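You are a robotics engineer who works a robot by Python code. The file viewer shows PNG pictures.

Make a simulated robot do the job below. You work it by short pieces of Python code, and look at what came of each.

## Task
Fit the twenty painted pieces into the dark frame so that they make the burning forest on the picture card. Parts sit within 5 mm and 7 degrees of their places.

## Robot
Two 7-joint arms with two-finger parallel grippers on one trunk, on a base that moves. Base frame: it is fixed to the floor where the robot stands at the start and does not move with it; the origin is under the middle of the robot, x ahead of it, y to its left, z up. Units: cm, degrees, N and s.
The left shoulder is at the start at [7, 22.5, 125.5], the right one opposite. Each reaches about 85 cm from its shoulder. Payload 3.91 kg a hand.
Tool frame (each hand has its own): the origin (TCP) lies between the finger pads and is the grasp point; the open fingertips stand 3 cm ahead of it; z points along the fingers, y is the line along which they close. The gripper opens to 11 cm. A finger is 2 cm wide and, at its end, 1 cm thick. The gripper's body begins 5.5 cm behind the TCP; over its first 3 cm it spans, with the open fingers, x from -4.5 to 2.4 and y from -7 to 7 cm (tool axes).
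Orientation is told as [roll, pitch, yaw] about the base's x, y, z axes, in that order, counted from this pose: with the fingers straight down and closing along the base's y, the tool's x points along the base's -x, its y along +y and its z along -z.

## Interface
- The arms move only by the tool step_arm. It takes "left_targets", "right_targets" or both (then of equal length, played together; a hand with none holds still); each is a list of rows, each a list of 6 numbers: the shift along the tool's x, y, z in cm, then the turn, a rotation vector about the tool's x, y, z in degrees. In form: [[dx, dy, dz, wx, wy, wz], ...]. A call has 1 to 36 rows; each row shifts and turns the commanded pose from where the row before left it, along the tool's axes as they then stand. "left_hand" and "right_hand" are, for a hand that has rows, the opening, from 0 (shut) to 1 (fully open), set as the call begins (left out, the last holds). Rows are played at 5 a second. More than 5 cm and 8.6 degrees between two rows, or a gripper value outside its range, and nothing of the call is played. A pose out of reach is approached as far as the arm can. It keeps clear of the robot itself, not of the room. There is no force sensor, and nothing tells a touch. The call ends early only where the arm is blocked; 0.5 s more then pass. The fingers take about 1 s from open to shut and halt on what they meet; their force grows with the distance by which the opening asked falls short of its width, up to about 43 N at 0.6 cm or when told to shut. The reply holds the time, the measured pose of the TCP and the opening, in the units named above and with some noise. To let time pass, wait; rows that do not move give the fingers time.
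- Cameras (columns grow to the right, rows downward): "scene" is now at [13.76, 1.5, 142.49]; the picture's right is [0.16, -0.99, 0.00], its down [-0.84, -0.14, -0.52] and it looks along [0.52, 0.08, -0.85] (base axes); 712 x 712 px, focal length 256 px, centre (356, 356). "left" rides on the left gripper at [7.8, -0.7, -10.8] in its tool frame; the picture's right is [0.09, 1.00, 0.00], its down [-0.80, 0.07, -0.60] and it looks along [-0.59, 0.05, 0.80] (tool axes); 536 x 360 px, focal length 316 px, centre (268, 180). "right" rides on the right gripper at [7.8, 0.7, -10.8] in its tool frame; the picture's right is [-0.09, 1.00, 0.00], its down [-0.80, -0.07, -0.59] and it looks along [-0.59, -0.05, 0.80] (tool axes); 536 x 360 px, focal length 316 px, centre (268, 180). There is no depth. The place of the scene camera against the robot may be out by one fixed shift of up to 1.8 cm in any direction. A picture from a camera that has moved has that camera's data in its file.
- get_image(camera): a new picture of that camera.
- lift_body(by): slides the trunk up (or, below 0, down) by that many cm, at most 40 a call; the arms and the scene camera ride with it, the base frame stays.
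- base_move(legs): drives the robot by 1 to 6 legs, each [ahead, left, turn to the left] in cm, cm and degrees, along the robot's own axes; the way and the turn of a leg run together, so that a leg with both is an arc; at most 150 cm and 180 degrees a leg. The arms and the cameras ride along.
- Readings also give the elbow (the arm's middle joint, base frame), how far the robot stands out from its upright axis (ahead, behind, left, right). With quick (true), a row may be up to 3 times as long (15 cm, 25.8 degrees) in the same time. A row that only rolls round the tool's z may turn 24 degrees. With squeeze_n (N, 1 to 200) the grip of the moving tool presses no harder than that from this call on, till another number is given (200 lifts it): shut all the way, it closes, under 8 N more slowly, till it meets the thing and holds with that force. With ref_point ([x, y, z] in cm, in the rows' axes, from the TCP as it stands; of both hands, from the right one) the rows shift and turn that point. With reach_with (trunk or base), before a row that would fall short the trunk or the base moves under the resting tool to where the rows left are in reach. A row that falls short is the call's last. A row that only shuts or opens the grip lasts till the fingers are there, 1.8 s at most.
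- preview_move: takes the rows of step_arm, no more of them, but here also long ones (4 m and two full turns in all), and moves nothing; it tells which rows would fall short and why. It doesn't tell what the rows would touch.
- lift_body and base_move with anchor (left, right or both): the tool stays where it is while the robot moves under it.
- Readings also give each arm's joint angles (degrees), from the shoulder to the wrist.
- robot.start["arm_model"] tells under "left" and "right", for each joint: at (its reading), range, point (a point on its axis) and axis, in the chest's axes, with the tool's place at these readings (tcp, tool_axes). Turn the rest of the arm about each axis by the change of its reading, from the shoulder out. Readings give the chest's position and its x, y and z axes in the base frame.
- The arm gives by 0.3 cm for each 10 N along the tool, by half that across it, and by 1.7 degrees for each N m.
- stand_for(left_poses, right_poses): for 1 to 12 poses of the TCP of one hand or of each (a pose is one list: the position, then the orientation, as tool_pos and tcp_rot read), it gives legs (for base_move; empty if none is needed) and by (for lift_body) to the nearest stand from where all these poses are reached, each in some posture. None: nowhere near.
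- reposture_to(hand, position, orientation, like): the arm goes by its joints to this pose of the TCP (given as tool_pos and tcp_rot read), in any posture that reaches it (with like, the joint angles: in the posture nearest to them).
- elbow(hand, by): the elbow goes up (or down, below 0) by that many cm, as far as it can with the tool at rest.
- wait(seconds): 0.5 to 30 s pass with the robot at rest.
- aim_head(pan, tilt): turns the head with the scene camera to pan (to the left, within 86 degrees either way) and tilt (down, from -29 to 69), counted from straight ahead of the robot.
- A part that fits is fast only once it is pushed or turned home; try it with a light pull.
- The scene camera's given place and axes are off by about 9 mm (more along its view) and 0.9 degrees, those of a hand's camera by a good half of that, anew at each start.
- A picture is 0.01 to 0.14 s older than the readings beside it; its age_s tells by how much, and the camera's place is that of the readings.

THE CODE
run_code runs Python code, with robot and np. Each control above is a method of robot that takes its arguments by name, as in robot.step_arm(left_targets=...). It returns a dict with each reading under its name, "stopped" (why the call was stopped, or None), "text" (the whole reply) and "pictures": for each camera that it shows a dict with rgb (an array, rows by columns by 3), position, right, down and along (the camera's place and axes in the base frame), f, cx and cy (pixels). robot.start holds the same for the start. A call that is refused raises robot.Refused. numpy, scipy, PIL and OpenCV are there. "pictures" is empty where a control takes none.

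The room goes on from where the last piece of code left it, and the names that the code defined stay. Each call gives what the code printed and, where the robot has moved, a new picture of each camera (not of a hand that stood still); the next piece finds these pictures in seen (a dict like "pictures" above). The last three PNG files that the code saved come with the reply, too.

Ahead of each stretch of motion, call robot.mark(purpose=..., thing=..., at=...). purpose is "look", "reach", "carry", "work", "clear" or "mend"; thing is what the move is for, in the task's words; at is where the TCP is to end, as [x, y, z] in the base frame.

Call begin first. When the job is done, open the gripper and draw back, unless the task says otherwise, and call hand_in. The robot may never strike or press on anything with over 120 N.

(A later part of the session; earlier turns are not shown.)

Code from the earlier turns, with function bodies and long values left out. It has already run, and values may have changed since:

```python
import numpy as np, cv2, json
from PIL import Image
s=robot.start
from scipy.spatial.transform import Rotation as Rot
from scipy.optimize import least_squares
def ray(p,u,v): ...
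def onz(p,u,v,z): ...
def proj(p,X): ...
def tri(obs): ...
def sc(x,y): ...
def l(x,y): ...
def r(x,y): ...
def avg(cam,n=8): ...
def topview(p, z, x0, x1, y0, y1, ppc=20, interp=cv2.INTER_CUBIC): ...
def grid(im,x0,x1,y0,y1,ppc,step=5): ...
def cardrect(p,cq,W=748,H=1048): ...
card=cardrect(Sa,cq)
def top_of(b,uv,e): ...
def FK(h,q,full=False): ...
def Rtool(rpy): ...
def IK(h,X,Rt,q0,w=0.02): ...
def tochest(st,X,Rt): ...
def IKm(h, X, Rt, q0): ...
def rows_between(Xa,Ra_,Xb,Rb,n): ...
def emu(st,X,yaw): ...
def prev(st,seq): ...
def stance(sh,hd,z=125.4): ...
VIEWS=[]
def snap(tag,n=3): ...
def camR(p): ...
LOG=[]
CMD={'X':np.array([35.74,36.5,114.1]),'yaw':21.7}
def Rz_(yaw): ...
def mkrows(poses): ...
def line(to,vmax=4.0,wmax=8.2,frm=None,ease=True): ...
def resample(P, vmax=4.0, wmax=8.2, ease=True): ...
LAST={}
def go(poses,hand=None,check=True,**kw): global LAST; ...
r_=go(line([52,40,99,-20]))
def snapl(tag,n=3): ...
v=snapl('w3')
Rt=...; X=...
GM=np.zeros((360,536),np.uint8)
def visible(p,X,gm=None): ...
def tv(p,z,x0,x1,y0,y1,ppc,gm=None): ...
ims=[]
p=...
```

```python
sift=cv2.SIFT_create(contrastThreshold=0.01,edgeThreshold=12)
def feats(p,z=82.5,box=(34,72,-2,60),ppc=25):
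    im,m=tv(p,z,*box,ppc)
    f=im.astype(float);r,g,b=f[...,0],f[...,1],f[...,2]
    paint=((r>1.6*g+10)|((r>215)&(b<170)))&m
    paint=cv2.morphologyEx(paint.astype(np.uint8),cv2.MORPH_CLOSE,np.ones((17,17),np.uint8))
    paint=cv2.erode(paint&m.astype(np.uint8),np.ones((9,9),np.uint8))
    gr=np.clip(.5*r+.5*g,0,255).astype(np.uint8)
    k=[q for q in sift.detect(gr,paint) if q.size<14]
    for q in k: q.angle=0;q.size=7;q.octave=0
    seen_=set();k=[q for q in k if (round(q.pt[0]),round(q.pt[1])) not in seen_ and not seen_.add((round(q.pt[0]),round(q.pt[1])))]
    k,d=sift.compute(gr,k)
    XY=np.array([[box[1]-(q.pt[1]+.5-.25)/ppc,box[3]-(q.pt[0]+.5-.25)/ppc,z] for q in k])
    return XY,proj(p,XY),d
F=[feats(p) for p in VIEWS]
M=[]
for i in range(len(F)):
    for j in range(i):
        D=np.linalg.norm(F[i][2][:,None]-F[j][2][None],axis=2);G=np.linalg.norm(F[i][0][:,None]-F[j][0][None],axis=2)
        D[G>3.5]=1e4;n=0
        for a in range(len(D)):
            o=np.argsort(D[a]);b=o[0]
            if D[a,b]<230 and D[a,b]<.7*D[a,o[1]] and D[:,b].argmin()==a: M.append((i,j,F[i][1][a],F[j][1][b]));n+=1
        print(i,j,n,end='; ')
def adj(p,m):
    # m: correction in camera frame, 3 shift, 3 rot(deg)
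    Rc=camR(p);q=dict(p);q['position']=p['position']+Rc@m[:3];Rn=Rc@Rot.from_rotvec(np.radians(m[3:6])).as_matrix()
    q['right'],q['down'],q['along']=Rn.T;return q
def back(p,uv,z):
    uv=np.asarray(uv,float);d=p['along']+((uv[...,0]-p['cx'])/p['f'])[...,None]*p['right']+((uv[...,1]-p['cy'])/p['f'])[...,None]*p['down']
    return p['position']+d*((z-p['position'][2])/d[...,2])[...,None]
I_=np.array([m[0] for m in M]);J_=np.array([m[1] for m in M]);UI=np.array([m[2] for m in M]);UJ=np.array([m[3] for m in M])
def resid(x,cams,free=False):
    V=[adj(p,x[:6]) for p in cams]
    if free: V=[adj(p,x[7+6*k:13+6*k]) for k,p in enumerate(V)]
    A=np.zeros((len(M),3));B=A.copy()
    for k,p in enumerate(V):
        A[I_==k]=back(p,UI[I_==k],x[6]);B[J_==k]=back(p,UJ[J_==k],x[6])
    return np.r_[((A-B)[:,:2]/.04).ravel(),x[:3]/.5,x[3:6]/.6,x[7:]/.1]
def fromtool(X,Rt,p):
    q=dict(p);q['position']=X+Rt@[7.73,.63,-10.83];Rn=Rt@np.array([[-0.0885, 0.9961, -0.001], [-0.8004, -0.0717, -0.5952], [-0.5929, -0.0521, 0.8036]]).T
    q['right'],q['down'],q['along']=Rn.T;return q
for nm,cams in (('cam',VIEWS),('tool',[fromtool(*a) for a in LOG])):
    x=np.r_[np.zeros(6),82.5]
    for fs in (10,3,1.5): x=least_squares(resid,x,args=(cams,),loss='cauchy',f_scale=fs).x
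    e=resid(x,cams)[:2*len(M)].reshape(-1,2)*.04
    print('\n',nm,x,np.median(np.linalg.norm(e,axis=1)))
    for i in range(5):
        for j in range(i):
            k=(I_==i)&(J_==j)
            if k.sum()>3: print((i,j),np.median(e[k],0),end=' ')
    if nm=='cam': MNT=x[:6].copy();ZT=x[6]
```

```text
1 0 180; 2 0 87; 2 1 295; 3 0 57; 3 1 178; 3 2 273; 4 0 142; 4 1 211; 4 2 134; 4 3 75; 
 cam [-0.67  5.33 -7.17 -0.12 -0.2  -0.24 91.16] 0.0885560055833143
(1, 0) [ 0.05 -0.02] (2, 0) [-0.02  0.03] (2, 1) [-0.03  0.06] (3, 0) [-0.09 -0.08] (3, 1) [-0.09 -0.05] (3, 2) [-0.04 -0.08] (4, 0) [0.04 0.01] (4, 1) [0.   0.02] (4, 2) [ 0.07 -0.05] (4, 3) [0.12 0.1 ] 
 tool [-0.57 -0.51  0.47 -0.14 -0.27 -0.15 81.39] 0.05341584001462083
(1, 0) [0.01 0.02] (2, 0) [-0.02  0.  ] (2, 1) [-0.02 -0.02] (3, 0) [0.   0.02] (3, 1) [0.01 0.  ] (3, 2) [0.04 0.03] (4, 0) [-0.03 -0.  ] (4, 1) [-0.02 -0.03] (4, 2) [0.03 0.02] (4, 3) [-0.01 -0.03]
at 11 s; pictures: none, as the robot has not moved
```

```python
MNT=x[:6].copy()
def crop(p,u0,v0,w,h,k,gain=1.0):
    a=p['rgb'] if isinstance(p,dict) else p
    im=cv2.resize(np.clip(a[v0:v0+h,u0:u0+w].astype(np.float32)*gain,0,255),None,fx=k,fy=k,interpolation=cv2.INTER_CUBIC)
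    return np.ascontiguousarray(np.clip(im,0,255).astype(np.uint8))
Image.fromarray(np.vstack([np.hstack([crop(VIEWS[i],110,115,80,70,10,1.6),crop(VIEWS[i],378,100,80,70,10,1.6)]) for i in (1,2)])).save('a.png')
Image.fromarray(np.hstack([crop(VIEWS[0],60,115,130,130,6,1.8),crop(VIEWS[2],378,100,130,130,6,1.8)])).save('b.png')
def toolcam(m):
    return adj(fromtool(np.zeros(3),np.eye(3),VIEWS[0]),m)
tc=toolcam(MNT);print(tc['position'],camR(tc).T)
for yy in (-5.5,5.5):
    for xx in (-1,1): print(xx,yy,proj(tc,[xx,yy,3]),proj(tc,[xx,yy,-2]))
```

```text
[  7.9    0.08 -10.15] [[-0.09  1.    0.  ]
 [-0.8  -0.07 -0.6 ]
 [-0.59 -0.06  0.8 ]]
-1 -5.5 [175.88 173.16] [144.88 248.69]
1 -5.5 [164.79 138.83] [126.37 209.98]
-1 5.5 [395.37 157.44] [439.11 231.59]
1 5.5 [401.99 120.31] [453.34 188.57]
at 11 s; pictures: a.png, b.png
```

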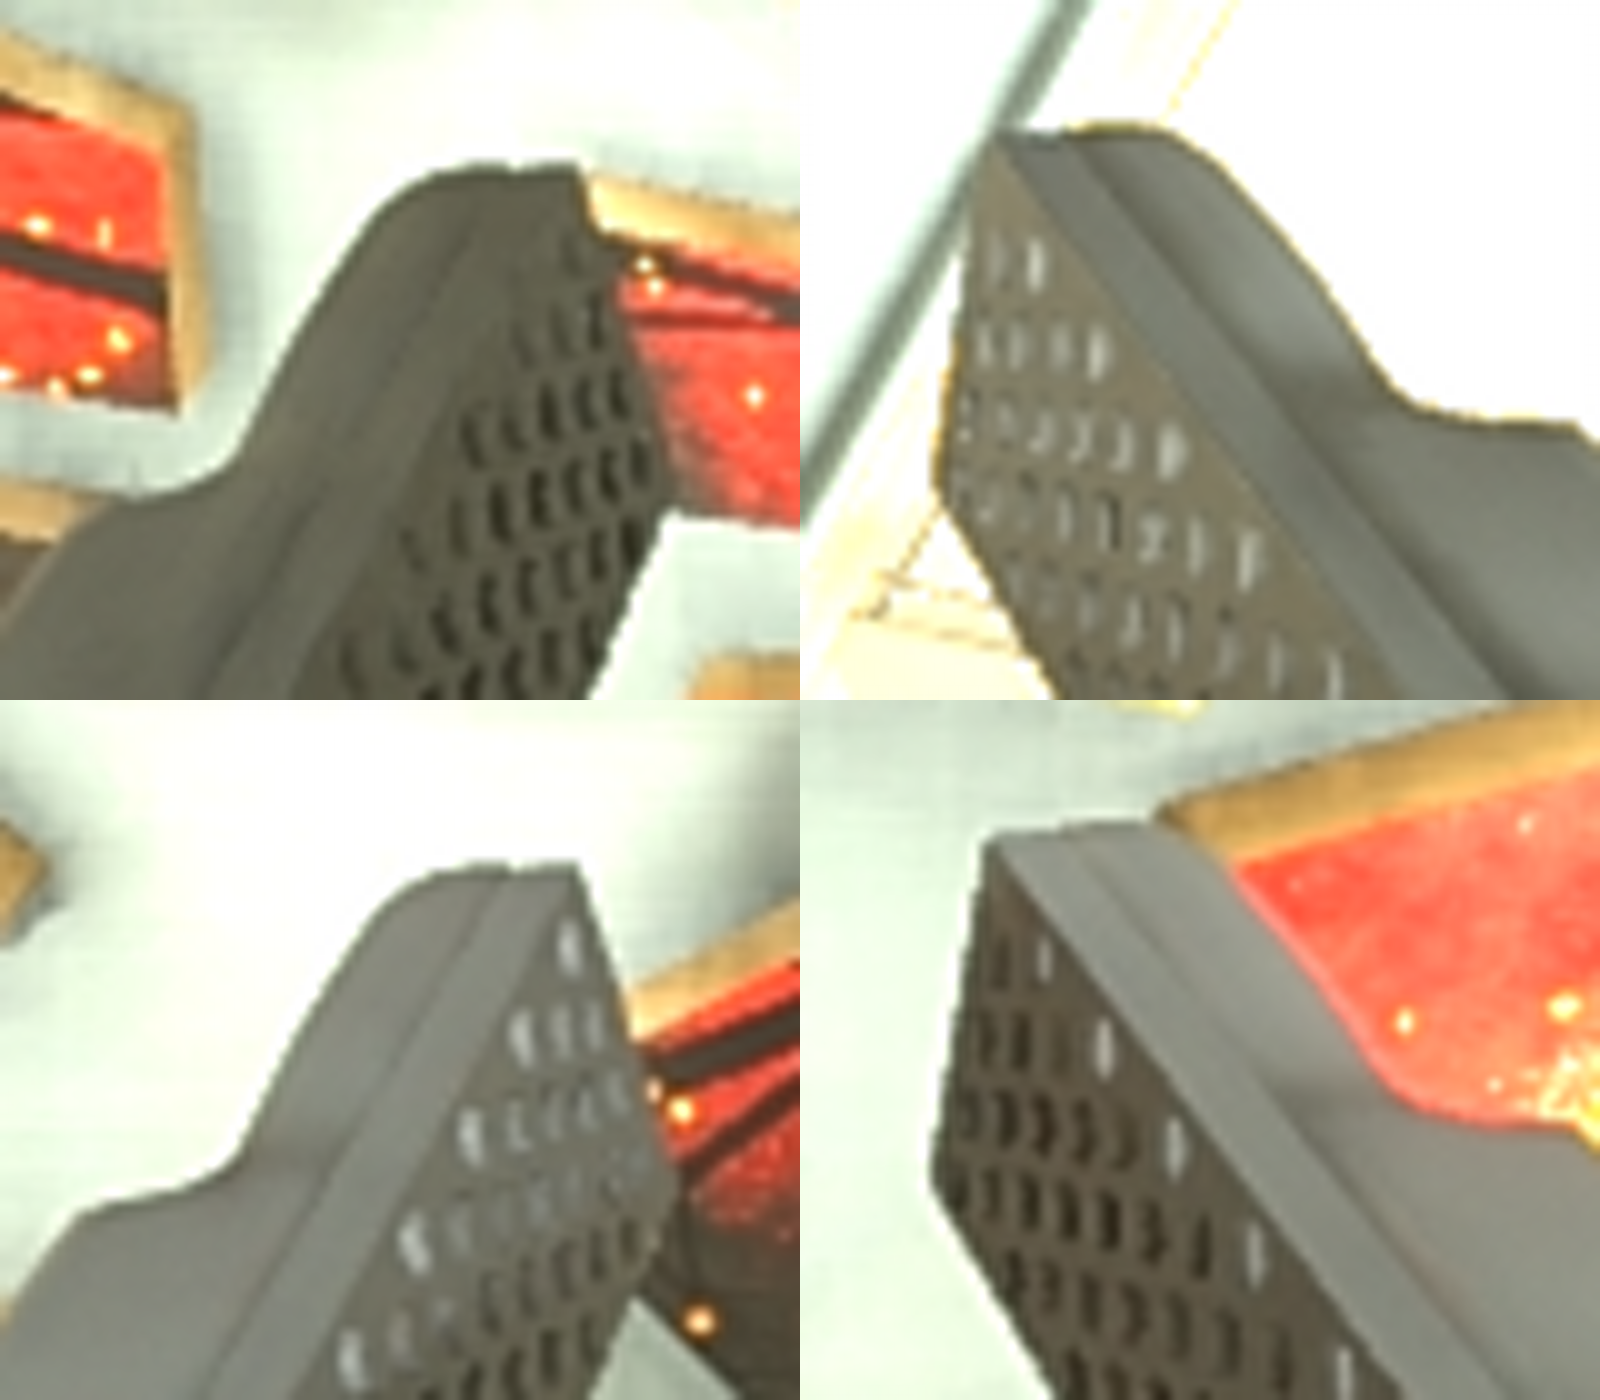

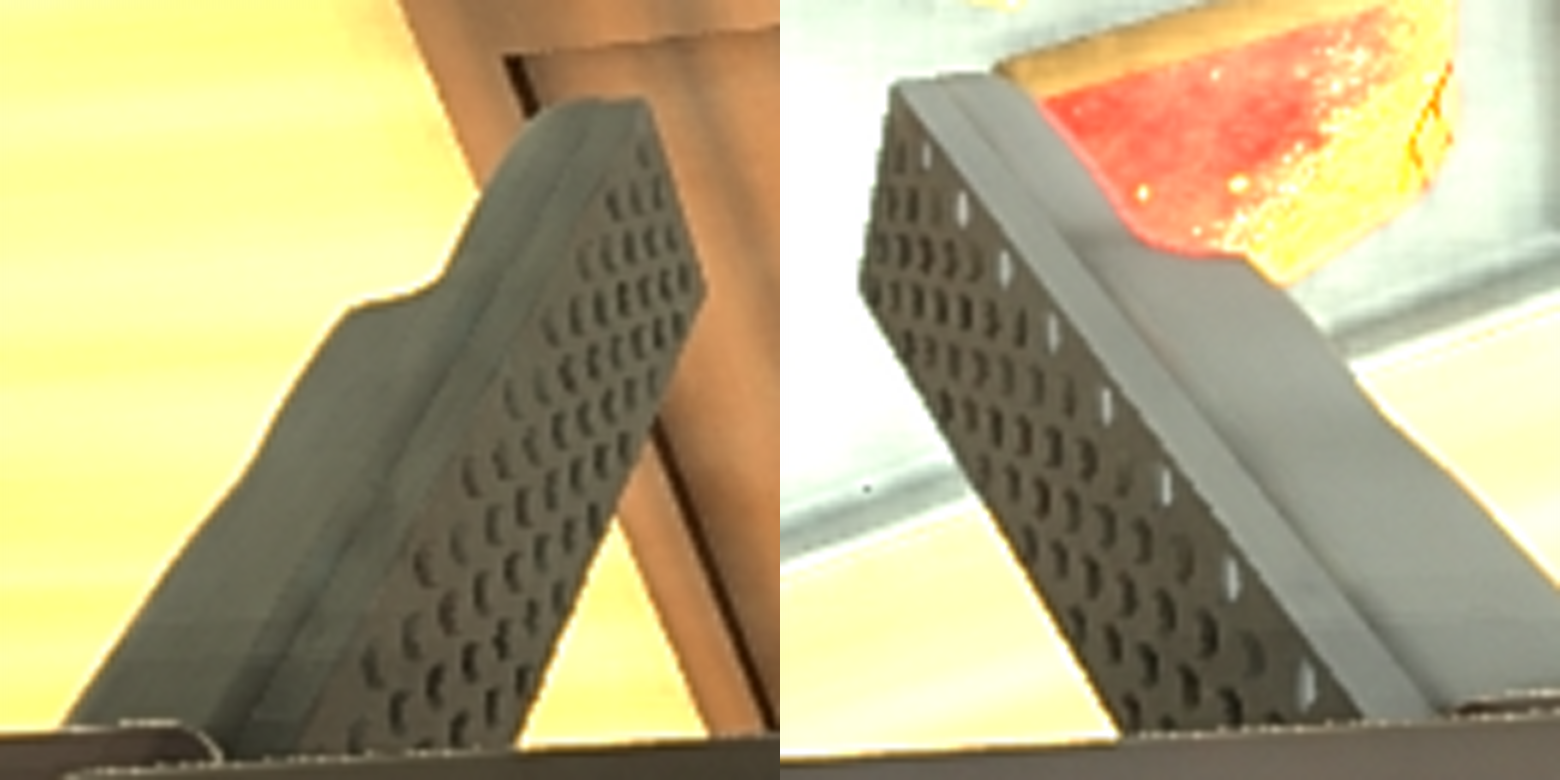

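```python
FT=np.array([[167.8,131.2],[178.0,163.8],[396.7,113.5],[391.0,148.5]])
def fres(m,hw=1.0,zt=3.0):
    return (proj(toolcam(m),np.array([[hw,-5.505,zt],[-hw,-5.505,zt],[hw,5.505,zt],[-hw,5.505,zt]]))-FT).ravel()
cams=[fromtool(*a) for a in LOG]
def res2(x): return np.r_[resid(x[:7],cams)*.3,fres(x[:6],x[7])/.3]
x=least_squares(res2,np.r_[MNT,81.4,1.0],loss='soft_l1').x
print(x,fres(x[:6],x[7]));MNT=x[:6].copy();ZT=x[6]
tc=toolcam(MNT);print(tc['position'])
e=resid(x[:7],cams)[:2*len(M)].reshape(-1,2)*.04;print(np.median(np.linalg.norm(e,axis=1)))
for (X,Rt,p) in LOG: p['tool']=(X,Rt)
def cam(p): 
    q=adj(fromtool(*p['tool'],p),MNT)
    return adj(q,p['d']) if 'd' in p else q
def mosaic(views,z,box,ppc):
    best=None
    for p in views:
        q=cam(p);im,m=tv(q,z,*box,ppc,p.get('gm'))
        xs=box[1]-(np.arange(im.shape[0])+.5)/ppc; ys=box[3]-(np.arange(im.shape[1])+.5)/ppc
        X,Y=np.meshgrid(xs,ys,indexing='ij');d=np.stack([X,Y,np.full_like(X,z)],-1)-q['position']
        sc_=np.where(m,np.abs(d[...,2])/(d@q['along'])**3,0)
        if best is None: best=sc_;out=im*(m[...,None])
        else: k=sc_>best;out[k]=im[k];best=np.maximum(best,sc_)
    return out.astype(np.uint8)
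box=(36,72,0,60);mo=mosaic(VIEWS,ZT,box,26)
Image.fromarray(grid(mo,*box,26)).save('a.png')
```

```text
[-0.56 -0.04 -0.15 -0.13 -0.28 -0.15 82.16  0.97] [ 1.22  0.36  1.07  0.28 -0.2   0.   -0.27  0.08]
[  7.9    0.08 -10.92]
0.053662826741830164
at 11 s; pictures: a.png
```

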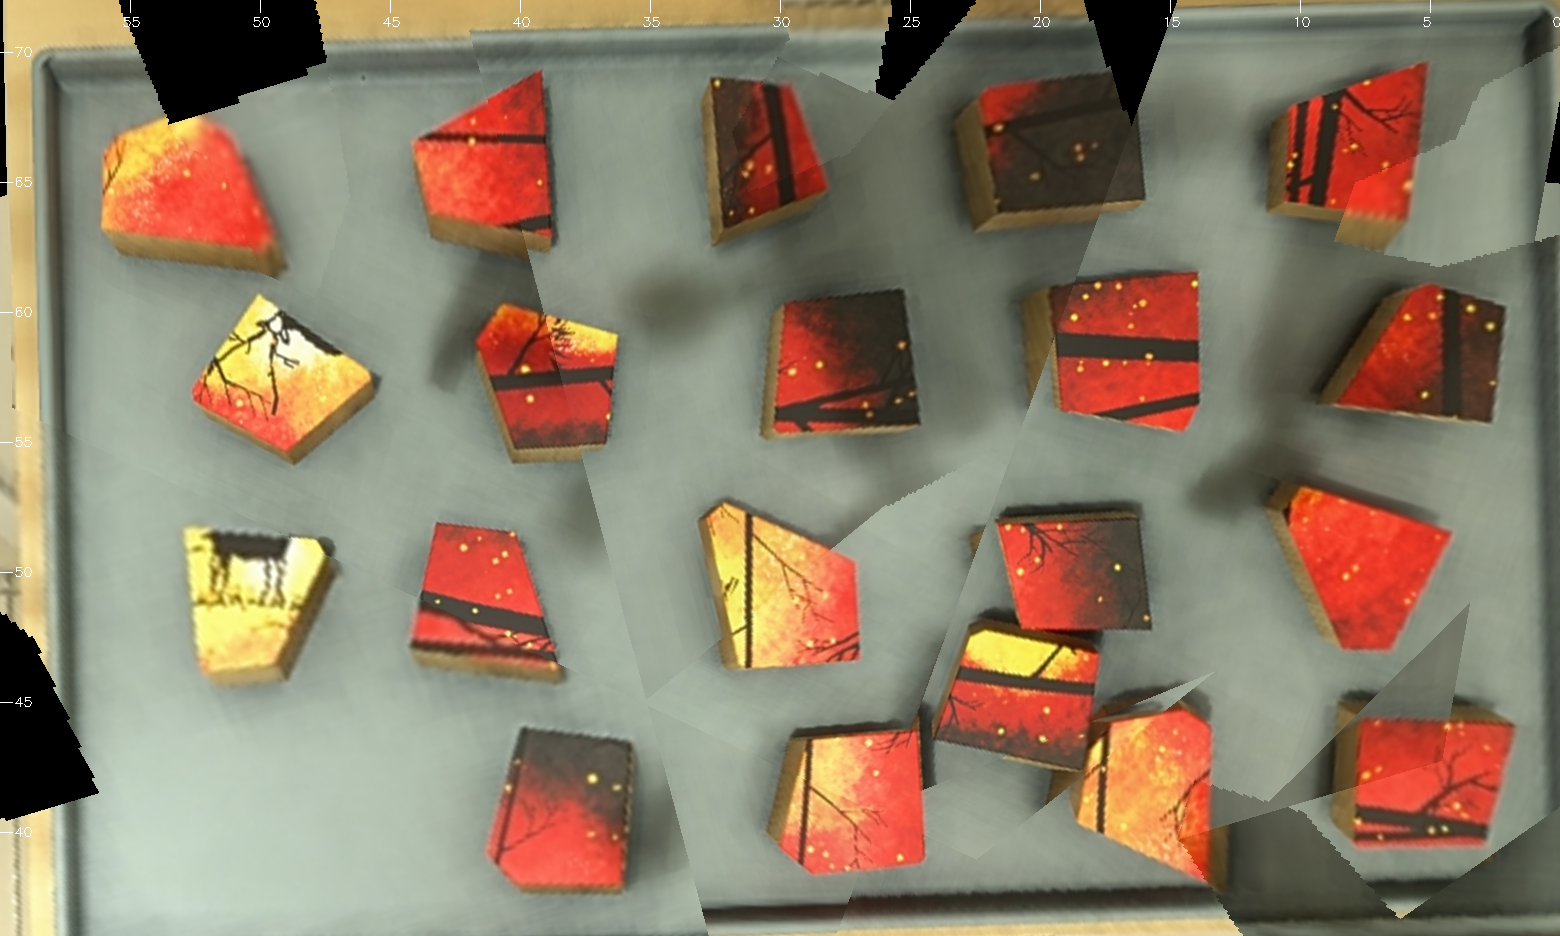

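```python
clk=dict(A1=[(102,221),(104,148),(133,119),(200,112),(230,135),(273,249)],A2=[(414,141),(542,70),(552,229),(430,212)],A3=[(712,78),(792,85),(828,187),(721,229)],A4=[(981,88),(1135,70),(1146,198),(997,213)],A5=[(1289,104),(1428,61),(1410,219),(1283,201)],B1=[(261,294),(372,372),(291,451),(191,393)],B2=[(498,303),(618,334),(606,446),(513,449),(476,335)],B3=[(785,303),(904,290),(920,424),(774,434)],B4=[(1050,286),(1197,271),(1199,405),(1186,431),(1060,409)],B5=[(1410,290),(1435,283),(1505,305),(1491,420),(1332,404)],C1=[(183,527),(321,537),(330,555),(278,666),(203,672)],C2=[(437,523),(514,531),(559,665),(411,645)],C3=[(724,502),(856,560),(859,660),(738,669),(707,520)],C4=[(998,521),(1139,517),(1152,629),(1022,628)],C5=[(1298,487),(1451,532),(1392,650),(1341,649),(1284,513)],D2=[(523,728),(628,742),(620,887),(520,886),(488,855)],D3=[(803,738),(918,730),(925,862),(811,875),(783,845)],D4=[(1100,722),(1183,708),(1211,727),(1210,882),(1079,824)],D5=[(1358,719),(1513,725),(1487,847),(1355,846)],E=[(975,630),(1101,646),(1082,770),(934,738),(964,640)])
def area(P): return .5*np.sum(P[:,0]*np.roll(P[:,1],-1)-P[:,1]*np.roll(P[:,0],-1))
def cen(P):
    Q=np.roll(P,-1,0);c=P[:,0]*Q[:,1]-P[:,1]*Q[:,0];return ((P+Q)*c[:,None]).sum(0)/(3*c.sum())
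POLY={}
for k,v in clk.items():
    P=np.array([[72-b/26,60-a/26] for a,b in v]);POLY[k]=P if area(P)>0 else P[::-1].copy()
TH=1.55
from scipy.ndimage import map_coordinates,gaussian_filter1d
def edge_meas(q,A,B,gm,search=2.5,occ=None,trim=2.0):
    if min((A-q['position'])@q['along'],(B-q['position'])@q['along'])<3: return None
    a,b=proj(q,A),proj(q,B);Ln=np.linalg.norm(b-a)
    if Ln<2*trim+3.5 or Ln>3000: return None
    t=(b-a)/Ln;n=np.array([-t[1],t[0]]);ss=np.arange(trim,Ln-trim,1.0);c=a+ss[:,None]*t
    ok=np.ones(len(ss),bool)
    for o in(-search-1,0,search+1):
        u=c+o*n;ok&=(u[:,0]>1)&(u[:,0]<535)&(u[:,1]>1)&(u[:,1]<359)
        if gm is not None: ok&=gm[np.clip(u[:,1].astype(int),0,359),np.clip(u[:,0].astype(int),0,535)]==0
    if occ is not None: ok&=occ[np.clip(c[:,1].astype(int),0,359),np.clip(c[:,0].astype(int),0,535)]==0
    if ok.sum()<4: return None
    ss,c=ss[ok],c[ok];os_=np.arange(-search-2,search+2.01,.25)
    U=c[:,None]+os_[None,:,None]*n
    if 'spl' not in q['cache']:
        from scipy.ndimage import spline_filter
        q['cache']['spl']=[spline_filter(q['rgb'][...,k].astype(float),3) for k in range(3)]
    I=np.stack([map_coordinates(q['cache']['spl'][k],[U[...,1]-.5,U[...,0]-.5],order=3,prefilter=False,mode='mirror') for k in range(3)],-1)
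    G=gaussian_filter1d(I,2.0,axis=1,order=1,mode='nearest')*4
    Gm=np.sqrt((G**2).sum(-1)+2*((G-G.mean(-1,keepdims=True))**2).sum(-1));Gm=np.sqrt(Gm)
    w=(ss-ss.mean())/max(np.ptp(ss)/2,1);best=(-1,0,0);idx=np.arange(len(ss))
    oo=np.arange(-search,search+.01,.25)
    for sl in (np.arange(-2,2.01,.25) if len(ss)>10 else [0]):
        if abs(sl)>search: continue
        kk=np.clip(np.round((oo[:,None]+sl*w-os_[0])*4).astype(int),0,len(os_)-1)
        scv=Gm[idx,kk].mean(1)*np.exp(-.12*(oo/search)**2-.03*sl**2);j=scv.argmax()
        if scv[j]>best[0]: best=(scv[j],oo[j],sl)
    if abs(best[1])>=search-.01: return None
    k0=np.clip(np.round((best[1]+best[2]*w-os_[0])*4).astype(int),5,len(os_)-6)
    win=Gm[idx[:,None],k0[:,None]+np.arange(-4,5)];j=win.argmax(1);good=(j>0)&(j<8)
    kk=k0+j-4;y0,y1,y2=Gm[idx,kk-1],Gm[idx,kk],Gm[idx,kk+1]
    off=os_[kk]+.25*.5*(y0-y2)/np.minimum(y0-2*y1+y2,-1e-9)
    if good.sum()<max(4,.5*len(ss)): return None
    wt=good*np.minimum(y1**2,40);Ad=np.stack([np.ones_like(w),w],1);ww=wt.copy()
    for _ in range(4):
        co=np.linalg.solve(Ad.T@(Ad*ww[:,None])+np.diag([0,1e-3+(len(ss)<=10)*1e4]),Ad.T@(ww*np.where(good,off,0)));e=np.where(good,off-Ad@co,9);ww=wt/(1+(e/.3)**2)
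    inl=(np.abs(e)<.5).mean()
    if inl<.5: return None
    pts=[a+(ss.mean()+sg*.58*np.ptp(ss)/2)*t+(co[0]+co[1]*sg*.58)*n for sg in(-1,1)]
    return dict(pts=np.array(pts),n=len(ss)*inl,str=float(np.median(y1**2)),off=co[0])
def camc(p):
    p.setdefault('cache',{});return cam(p)
def P3(P,z): return np.c_[P,np.full(len(P),z)]
def meas_poly(p,P,z,search=2.5,bottom=False,gm='def',occ=None,th=None):
    q=camc(p);V=P3(P,z);out=[];gm=p.get('gm',GM) if isinstance(gm,str) else gm;th=TH if th is None else th
    for i in range(len(P)):
        A,B=V[i],V[(i+1)%len(P)];d=B-A;nrm=np.array([d[1],-d[0],0]);mid=(A+B)/2
        facing=nrm@(q['position']-mid)>0
        a,b=proj(q,A),proj(q,B);t=(b-a)/np.linalg.norm(b-a);sd=proj(q,mid-[0,0,th])-a;side=abs(sd[0]*t[1]-sd[1]*t[0])
        if facing and .4<side<3: continue
        if bottom:
            if not facing or side<5: continue
            A=A-[0,0,th];B=B-[0,0,th]
        m=edge_meas(q,A,B,gm,min(search,max(1.25,side*.45)) if facing and side>=3 else search,occ)
        if m: m.update(e=i,facing=facing,bottom=bottom);out.append(m)
    return out
def lres(q,A,B,pts):
    a,b=proj(q,A),proj(q,B);t=(b-a)/np.linalg.norm(b-a);d=pts-a;return d[:,1]*t[0]-d[:,0]*t[1]
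def fit_shape(k,views,search=2.5):
    P0=POLY[k].copy();ob=[]
    for p in views:
        ms=meas_poly(p,P0,ZT,search);q=cam(p)
        ob+=[(q,m,p['tag']) for m in ms]
    n=len(P0)
    def f(x):
        V=P3(x.reshape(-1,2),ZT)
        return np.concatenate([lres(q,V[m['e']],V[(m['e']+1)%n],m['pts'])/.3*min(1,np.sqrt(m['n']/20)) for q,m,_ in ob]+[(x-P0.ravel())/.15])
    o=least_squares(f,P0.ravel(),loss='cauchy',f_scale=1.5);POLY[k]=o.x.reshape(-1,2)
    return ob,np.median(np.abs(o.fun[:2*len(ob)]))*.3
for k in POLY:
    for se in(2.5,2): ob,e=fit_shape(k,VIEWS,se)
    print(k,np.bincount([m['e'] for _,m,_ in ob],minlength=len(POLY[k])),round(e,2),round(area(POLY[k]),1))
print(sum(area(P) for P in POLY.values()))
def drawpoly(im,P,box,ppc,col=(0,255,255),t=1):
    cv2.polylines(im,[np.round(np.stack([(box[3]-P[:,1])*ppc-.5,(box[1]-P[:,0])*ppc-.5],1)*16).astype(np.int32)],True,col,t,cv2.LINE_AA,4)
mo=mosaic(VIEWS,ZT,box,28)
for k,P in POLY.items(): drawpoly(mo,P,box,28)
Image.fromarray(mo).save('a.png')
```

```text
A1 [0 0 1 1 2 2] 0.09 24.7
A2 [3 2 3 1] 0.13 22.5
A3 [3 3 3 2] 0.1 18.1
A4 [3 1 1 2] 0.03 29.2
A5 [3 3 2 2] 0.18 24.3
B1 [1 2 2 2] 0.06 22.4
B2 [1 2 2 3 2] 0.05 22.8
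B3 [3 2 3 4] 0.14 25.9
B4 [3 3 4 4 3] 0.18 29.9
B5 [3 3 3 0 3] 0.15 23.2
C1 [1 1 0 2 1] 0.02 21.7
C2 [1 2 2 2] 0.07 21.6
C3 [2 3 4 4 0] 0.1 26.3
C4 [4 4 3 4] 0.12 21.7
C5 [3 3 3 4 3] 0.11 24.0
D2 [0 0 0 1 1] 0.0 27.5
D3 [1 3 4 3 3] 0.11 25.6
D4 [2 3 1 4 4] 0.08 25.1
D5 [2 2 3 3] 0.12 26.6
E [4 3 5 5 0] 0.15 24.4
487.6942366108285
at 11 s; pictures: a.png
```

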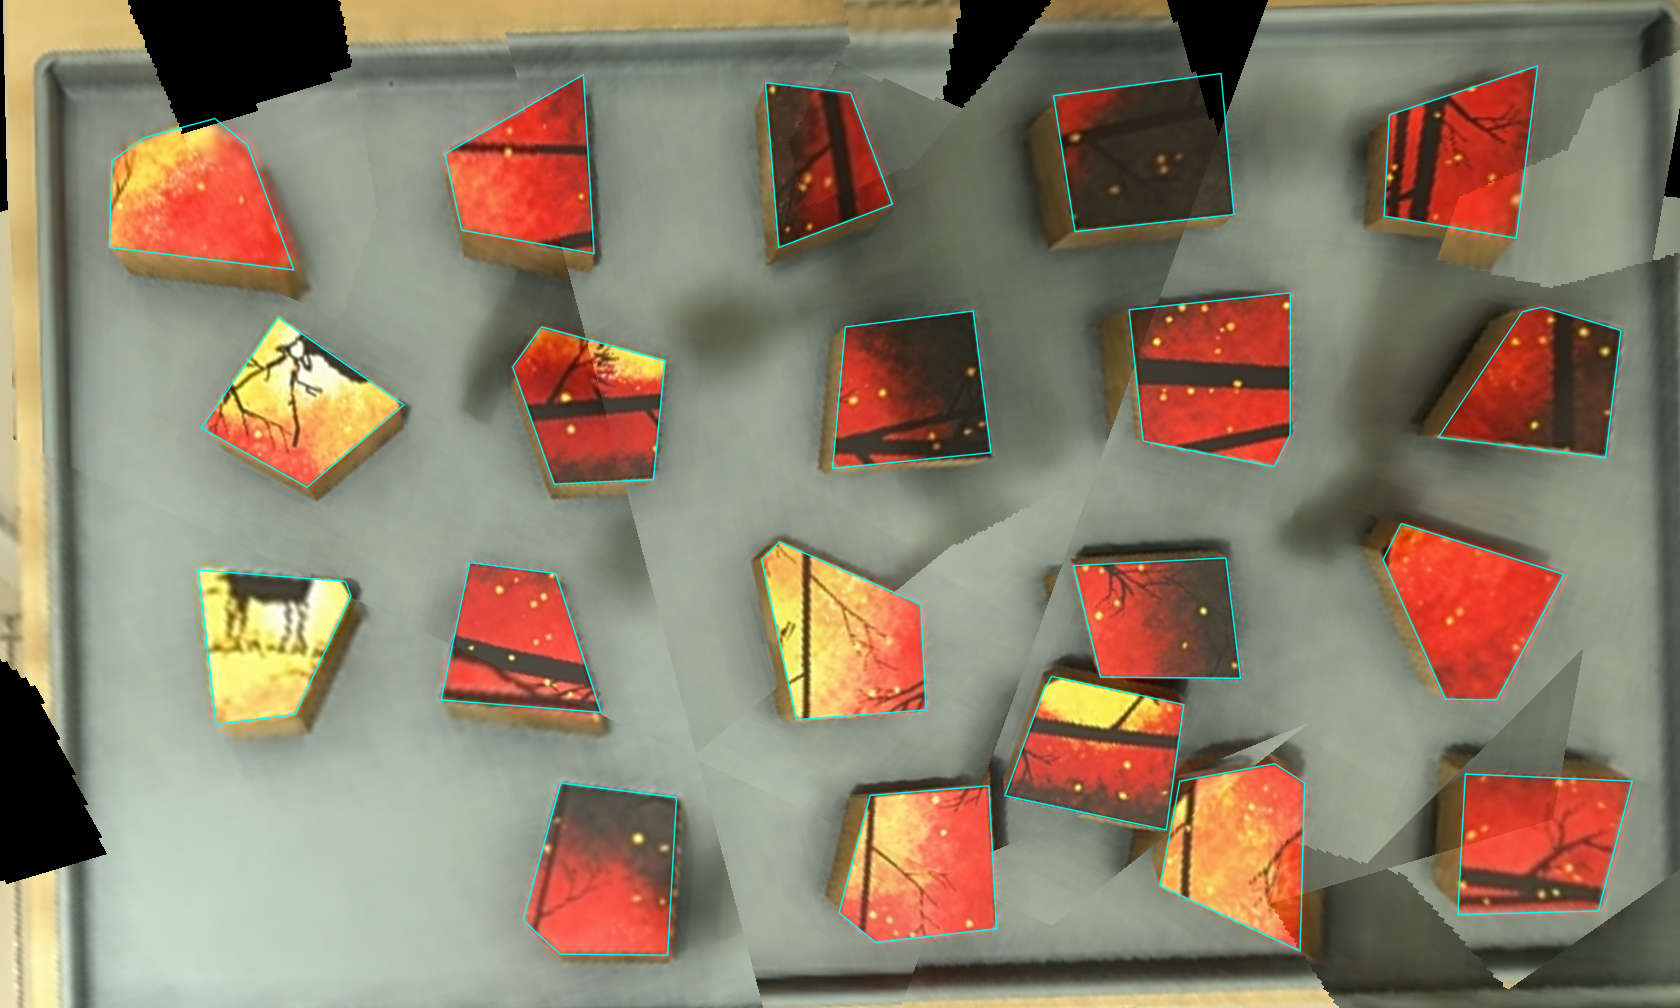

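```python
FW,FH=19.4,27.0
cp=8
cd=cv2.resize(card,(int(FW*cp),int(FH*cp)),interpolation=cv2.INTER_AREA).astype(np.float32)
PAD=16;cdp=cv2.copyMakeBorder(cd,PAD+24,PAD+24,PAD+24,PAD+24,cv2.BORDER_REPLICATE)
mo=mosaic(VIEWS,ZT,box,28)
def rot2(a): a=np.radians(a);return np.array([[np.cos(a),-np.sin(a)],[np.sin(a),np.cos(a)]])
def patch(k,ang,ppc,half,src=None):
    n=int(2*half*ppc);g=half-(np.arange(n)+.5)/ppc;X,Y=np.meshgrid(g,g,indexing='ij')
    c=cen(POLY[k]);W=np.stack([X,Y],-1)@rot2(ang)+c
    im=cv2.remap(mo if src is None else src,((box[3]-W[...,1])*28-.5).astype(np.float32),((box[1]-W[...,0])*28-.5).astype(np.float32),cv2.INTER_LINEAR)
    P=POLY[k];d=np.roll(P,-1,0)-P;nr=np.stack([d[:,1],-d[:,0]],1)/np.linalg.norm(d,axis=1)[:,None]
    sd=((W[...,None,:]-P)*nr).sum(-1).max(-1)
    return im,sd
def feat(im):
    im=im.astype(np.float32);return np.stack([im[...,0]-im[...,2],1.3*(im[...,1]-im[...,2]),.4*im[...,2]],-1)
mob=cv2.GaussianBlur(mo,(0,0),3.0);cf=feat(cdp);ALL={}
for k in POLY:
    res=[]
    for ang in range(-180,180,3):
        im,sd=patch(k,ang,cp,4.5,mob);m=(sd<-.2).astype(np.float32);t=feat(im)
        t=t-(t*m[...,None]).sum((0,1))/m.sum()*1.0
        num=cv2.matchTemplate(cf,t*m[...,None],cv2.TM_CCORR)
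        s1=np.stack([cv2.matchTemplate(np.ascontiguousarray(cf[...,c]),m,cv2.TM_CCORR) for c in range(3)],-1);s2=cv2.matchTemplate((cf**2).sum(-1),m,cv2.TM_CCORR)
        ncc=num/np.sqrt(np.maximum(s2-(s1**2).sum(-1)/m.sum(),m.sum()*30)*((t**2).sum(-1)*m).sum())
        mu=(feat(im)*m[...,None]).sum((0,1))/m.sum()
        scv=ncc-np.linalg.norm(s1/m.sum()-mu*.93,axis=-1)/400
        X=FH/2-((np.arange(scv.shape[0])+36-40)/cp);Y=FW/2-((np.arange(scv.shape[1])+36-40)/cp)
        scv[(np.abs(X)>FH/2-1.7)]=-1;scv[:,np.abs(Y)>FW/2-1.5]=-1
        i,j=np.unravel_index(scv.argmax(),scv.shape);res.append((scv[i,j],ang,X[i],Y[j]))
    res.sort(reverse=True);b=res[0];sec=[r for r in res if np.hypot(r[2]-b[2],r[3]-b[3])>1.5 or abs((r[1]-b[1]+180)%360-180)>25][0]
    ALL[k]=b;print(k,np.round(b,2),'row %.1f col %.1f'%((FH/2-b[2])/FH*5+.5,(FW/2-b[3])/FW*4+.5),'| 2nd',np.round(sec,2))
SOL={k:np.array([b[2],b[3],b[1]],float) for k,b in ALL.items()}
def render(SOL,ppc=36,lab=True):
    im=np.full((int(30*ppc),int(22*ppc),3),60,np.uint8);im[...,2]=140
    for k,(x,y,a) in SOL.items():
        pa,sd=patch(k,a,ppc,5);Mx=np.float32([[1,0,(11-y-5)*ppc],[0,1,(15-x-5)*ppc]])
        w=cv2.warpAffine(pa,Mx,im.shape[1::-1]);m=cv2.warpAffine((sd<0).astype(np.float32),Mx,im.shape[1::-1])[...,None]
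        im=(im*(1-m)+w*m).astype(np.uint8)
    if lab:
        for k,(x,y,a) in SOL.items(): cv2.putText(im,k,(int((11-y)*ppc)-14,int((15-x)*ppc)),0,.6,(0,255,255),2)
    return im
Image.fromarray(np.hstack([render(SOL),cv2.resize(card,(770,1080))])).save('a.png')
```

```text
A1 [  0.83 -15.    -5.75  -3.18] row 4.1 col 3.2 | 2nd [ 0.73 12.   -6.88 -2.3 ]
A2 [  0.76 -99.   -10.62   1.82] row 5.0 col 2.1 | 2nd [   0.57 -126.    -10.62    1.7 ]
A3 [  0.88 174.    -5.62  -7.93] row 4.0 col 4.1 | 2nd [ 0.66 -3.   -9.    5.57]
A4 [ 0.95 87.   10.38 -7.05] row 1.1 col 4.0 | 2nd [  0.82 108.    11.62  -5.05]
A5 [   0.84 -174.     -0.38    7.32] row 3.1 col 1.0 | 2nd [   0.73 -162.     -8.12   -6.05]
B1 [   0.87 -144.      4.75   -2.55] row 2.1 col 3.0 | 2nd [   0.7  -171.      4.88   -3.43]
B2 [ 0.85 87.   -1.   -6.93] row 3.2 col 3.9 | 2nd [   0.58 -102.     -7.12    6.57]
B3 [ 0.94 84.   10.75  7.07] row 1.0 col 1.0 | 2nd [  0.87 111.    10.5    7.95]
B4 [  0.83  84.   -10.38   6.95] row 4.9 col 1.1 | 2nd [  0.61 -90.     8.12   5.45]
B5 [  0.95   6.   -11.25  -6.93] row 5.1 col 3.9 | 2nd [  0.85 -21.   -11.75  -6.43]
C1 [ 0.78 12.    0.12 -2.68] row 3.0 col 3.1 | 2nd [ 0.74 39.    0.62 -3.3 ]
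C2 [ 0.87 99.   -5.12  6.95] row 3.9 col 1.1 | 2nd [  0.73 -84.   -10.75   6.45]
C3 [   0.76 -180.     -0.38    1.82] row 3.1 col 2.1 | 2nd [ 0.62 -3.   -6.5  -0.68]
C4 [ 0.94 81.   10.38  2.32] row 1.1 col 2.0 | 2nd [ 0.92 48.    9.38 -3.8 ]
C5 [  0.85   0.   -10.12  -2.3 ] row 4.9 col 3.0 | 2nd [ 0.8  39.   -7.12 -3.8 ]
D2 [ 0.92  9.    9.88 -2.18] row 1.2 col 2.9 | 2nd [  0.9  -69.    -9.25  -6.68]
D3 [ 0.64 -3.   -7.75 -1.3 ] row 4.4 col 2.8 | 2nd [   0.56 -180.      5.38    2.32]
D4 [   0.74 -177.     -5.5     2.45] row 4.0 col 2.0 | 2nd [  0.5  165.    -3.12   2.45]
D5 [ 0.86 93.    5.12  7.32] row 2.1 col 1.0 | 2nd [  0.8  102.    -8.75  -5.8 ]
E [  0.86 102.     4.38  -7.43] row 2.2 col 4.0 | 2nd [ 0.75 87.    2.75 -7.43]
at 11 s; pictures: a.png
```

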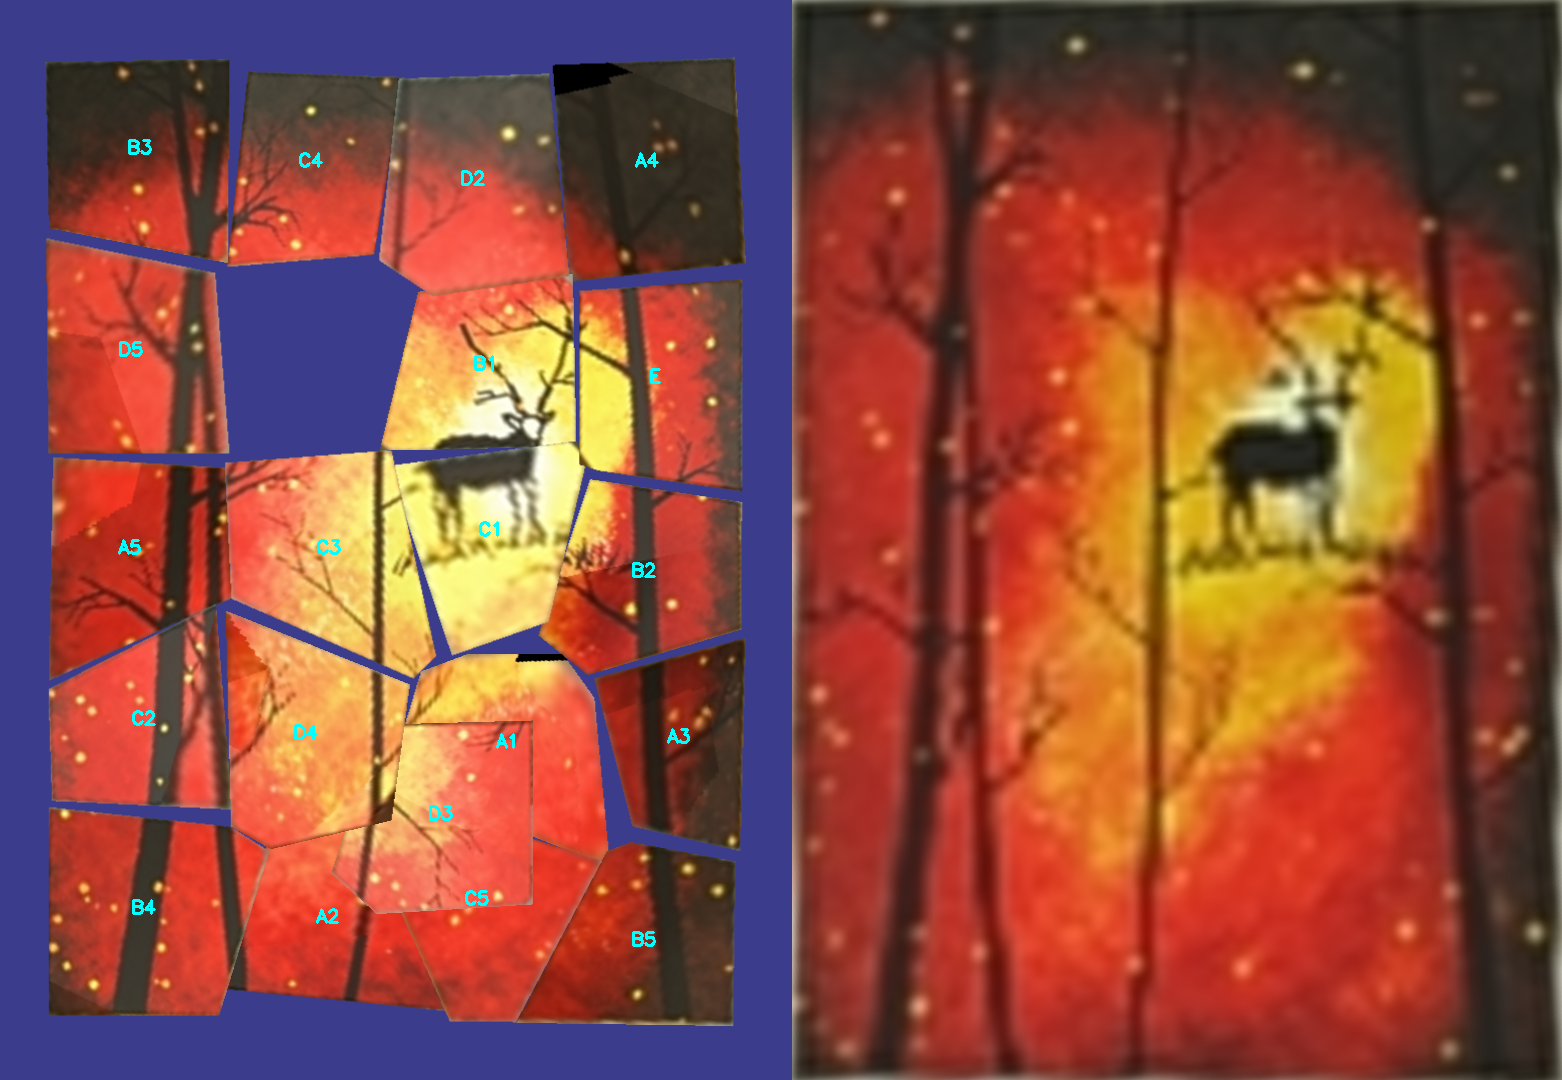

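```python
SOL['D3']=np.array([5.38,2.32,-180.]);SOL['A2']=np.array([-11.,1.8,-93.])
NAMES=list(POLY)
def placed(k,s_): return (POLY[k]-cen(POLY[k]))@rot2(s_[2]).T+s_[:2]
def edges(P):
    Q=np.roll(P,-1,0);d=Q-P;Ln=np.linalg.norm(d,axis=1);return (P+Q)/2,np.stack([d[:,1],-d[:,0]],1)/Ln[:,None],Ln
def adjacency(SOL):
    E_={k:edges(placed(k,SOL[k])) for k in NAMES};pairs=[];walls=[]
    for a in NAMES:
        for i in range(len(POLY[a])):
            m,n,Ln=[e[i] for e in E_[a]];best=None
            for w,(nw,dw) in enumerate((((1,0),FH/2),((0,1),FW/2),((-1,0),FH/2),((0,-1),FW/2))):
                if n@nw>.97 and abs(m@nw-dw)<1.0: walls.append((a,i,w));best='w'
            if best: continue
            c=[(np.linalg.norm(E_[b][0][j]-m),b,j) for b in NAMES if b!=a for j in range(len(POLY[b])) if E_[b][1][j]@n<-.93 and abs(E_[b][2][j]-Ln)<1.0]
            c.sort()
            if c and c[0][0]<1.1:
                if a<c[0][1]: pairs.append((a,i,c[0][1],c[0][2]))
            else: print('unmatched',a,i,round(Ln,2))
    return pairs,walls
WN=np.array([(1,0),(0,1),(-1,0),(0,-1)],float)
def assemble(SOL,pairs,walls,g=None,WH=None):
    def f(x):
        gg=x[-1] if g is None else g;hh,ww=(x[-3],x[-2]) if WH is None else WH
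        PP={k:placed(k,x[3*i:3*i+3]) for i,k in enumerate(NAMES)};EE={k:edges(P) for k,P in PP.items()};r=[]
        for a,i,b,j in pairs:
            ma,na,La_=[e[i] for e in EE[a]];mb,nb,Lb=[e[j] for e in EE[b]];n=(na-nb)/2;wt=min(1,La_/3)
            r+=[wt*((mb-ma)@n-gg),wt*(na[0]*nb[1]-na[1]*nb[0])*La_*.3]
        for a,i,w in walls:
            for v in(PP[a][i],PP[a][(i+1)%len(PP[a])]): r.append(v@WN[w]-(hh if w%2==0 else ww)/2)
        return np.r_[r,1e-4*(x-x0)]
    x0=np.r_[np.concatenate([SOL[k] for k in NAMES]),FH,FW,.15]
    o=least_squares(f,x0,loss='soft_l1',f_scale=.02)
    return {k:o.x[3*i:3*i+3] for i,k in enumerate(NAMES)},o.x[-3:],o
pairs,walls=adjacency(SOL);print(len(pairs),len(walls))
for g in (0,.1,.2,.3,.4,None):
    S2,whg,o=assemble(SOL,pairs,walls,g);print(g,whg,o.cost,np.sqrt(np.mean(o.fun[:2*len(pairs)]**2)))
Image.fromarray(render(S2)).save('a.png')
fb=(36,72,-32,0)
Image.fromarray(grid(topview(cam(VIEWS[0]),81.9,*fb,28),*fb,28,1)).save('b.png')
```

```text
unmatched A1 3 1.39
unmatched B5 3 0.74
unmatched C1 2 0.56
unmatched C3 4 0.9
unmatched C5 4 1.46
unmatched E 4 0.58
34 18
0 [25.56 19.08  0.15] 0.01822252821631571 0.03225969470806185
0.1 [25.97 19.38  0.15] 0.017580307699162065 0.031428686509049814
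0.2 [26.37 19.69  0.15] 0.017560591029599 0.030721284006806394
0.3 [26.78 19.99  0.15] 0.018194783439887976 0.030233793237685883
0.4 [27.18 20.3   0.15] 0.019288380395503162 0.030330475917101647
None [26.18 19.54  0.15] 0.01748412134738343 0.031031201797730376
at 11 s; pictures: a.png, b.png
```

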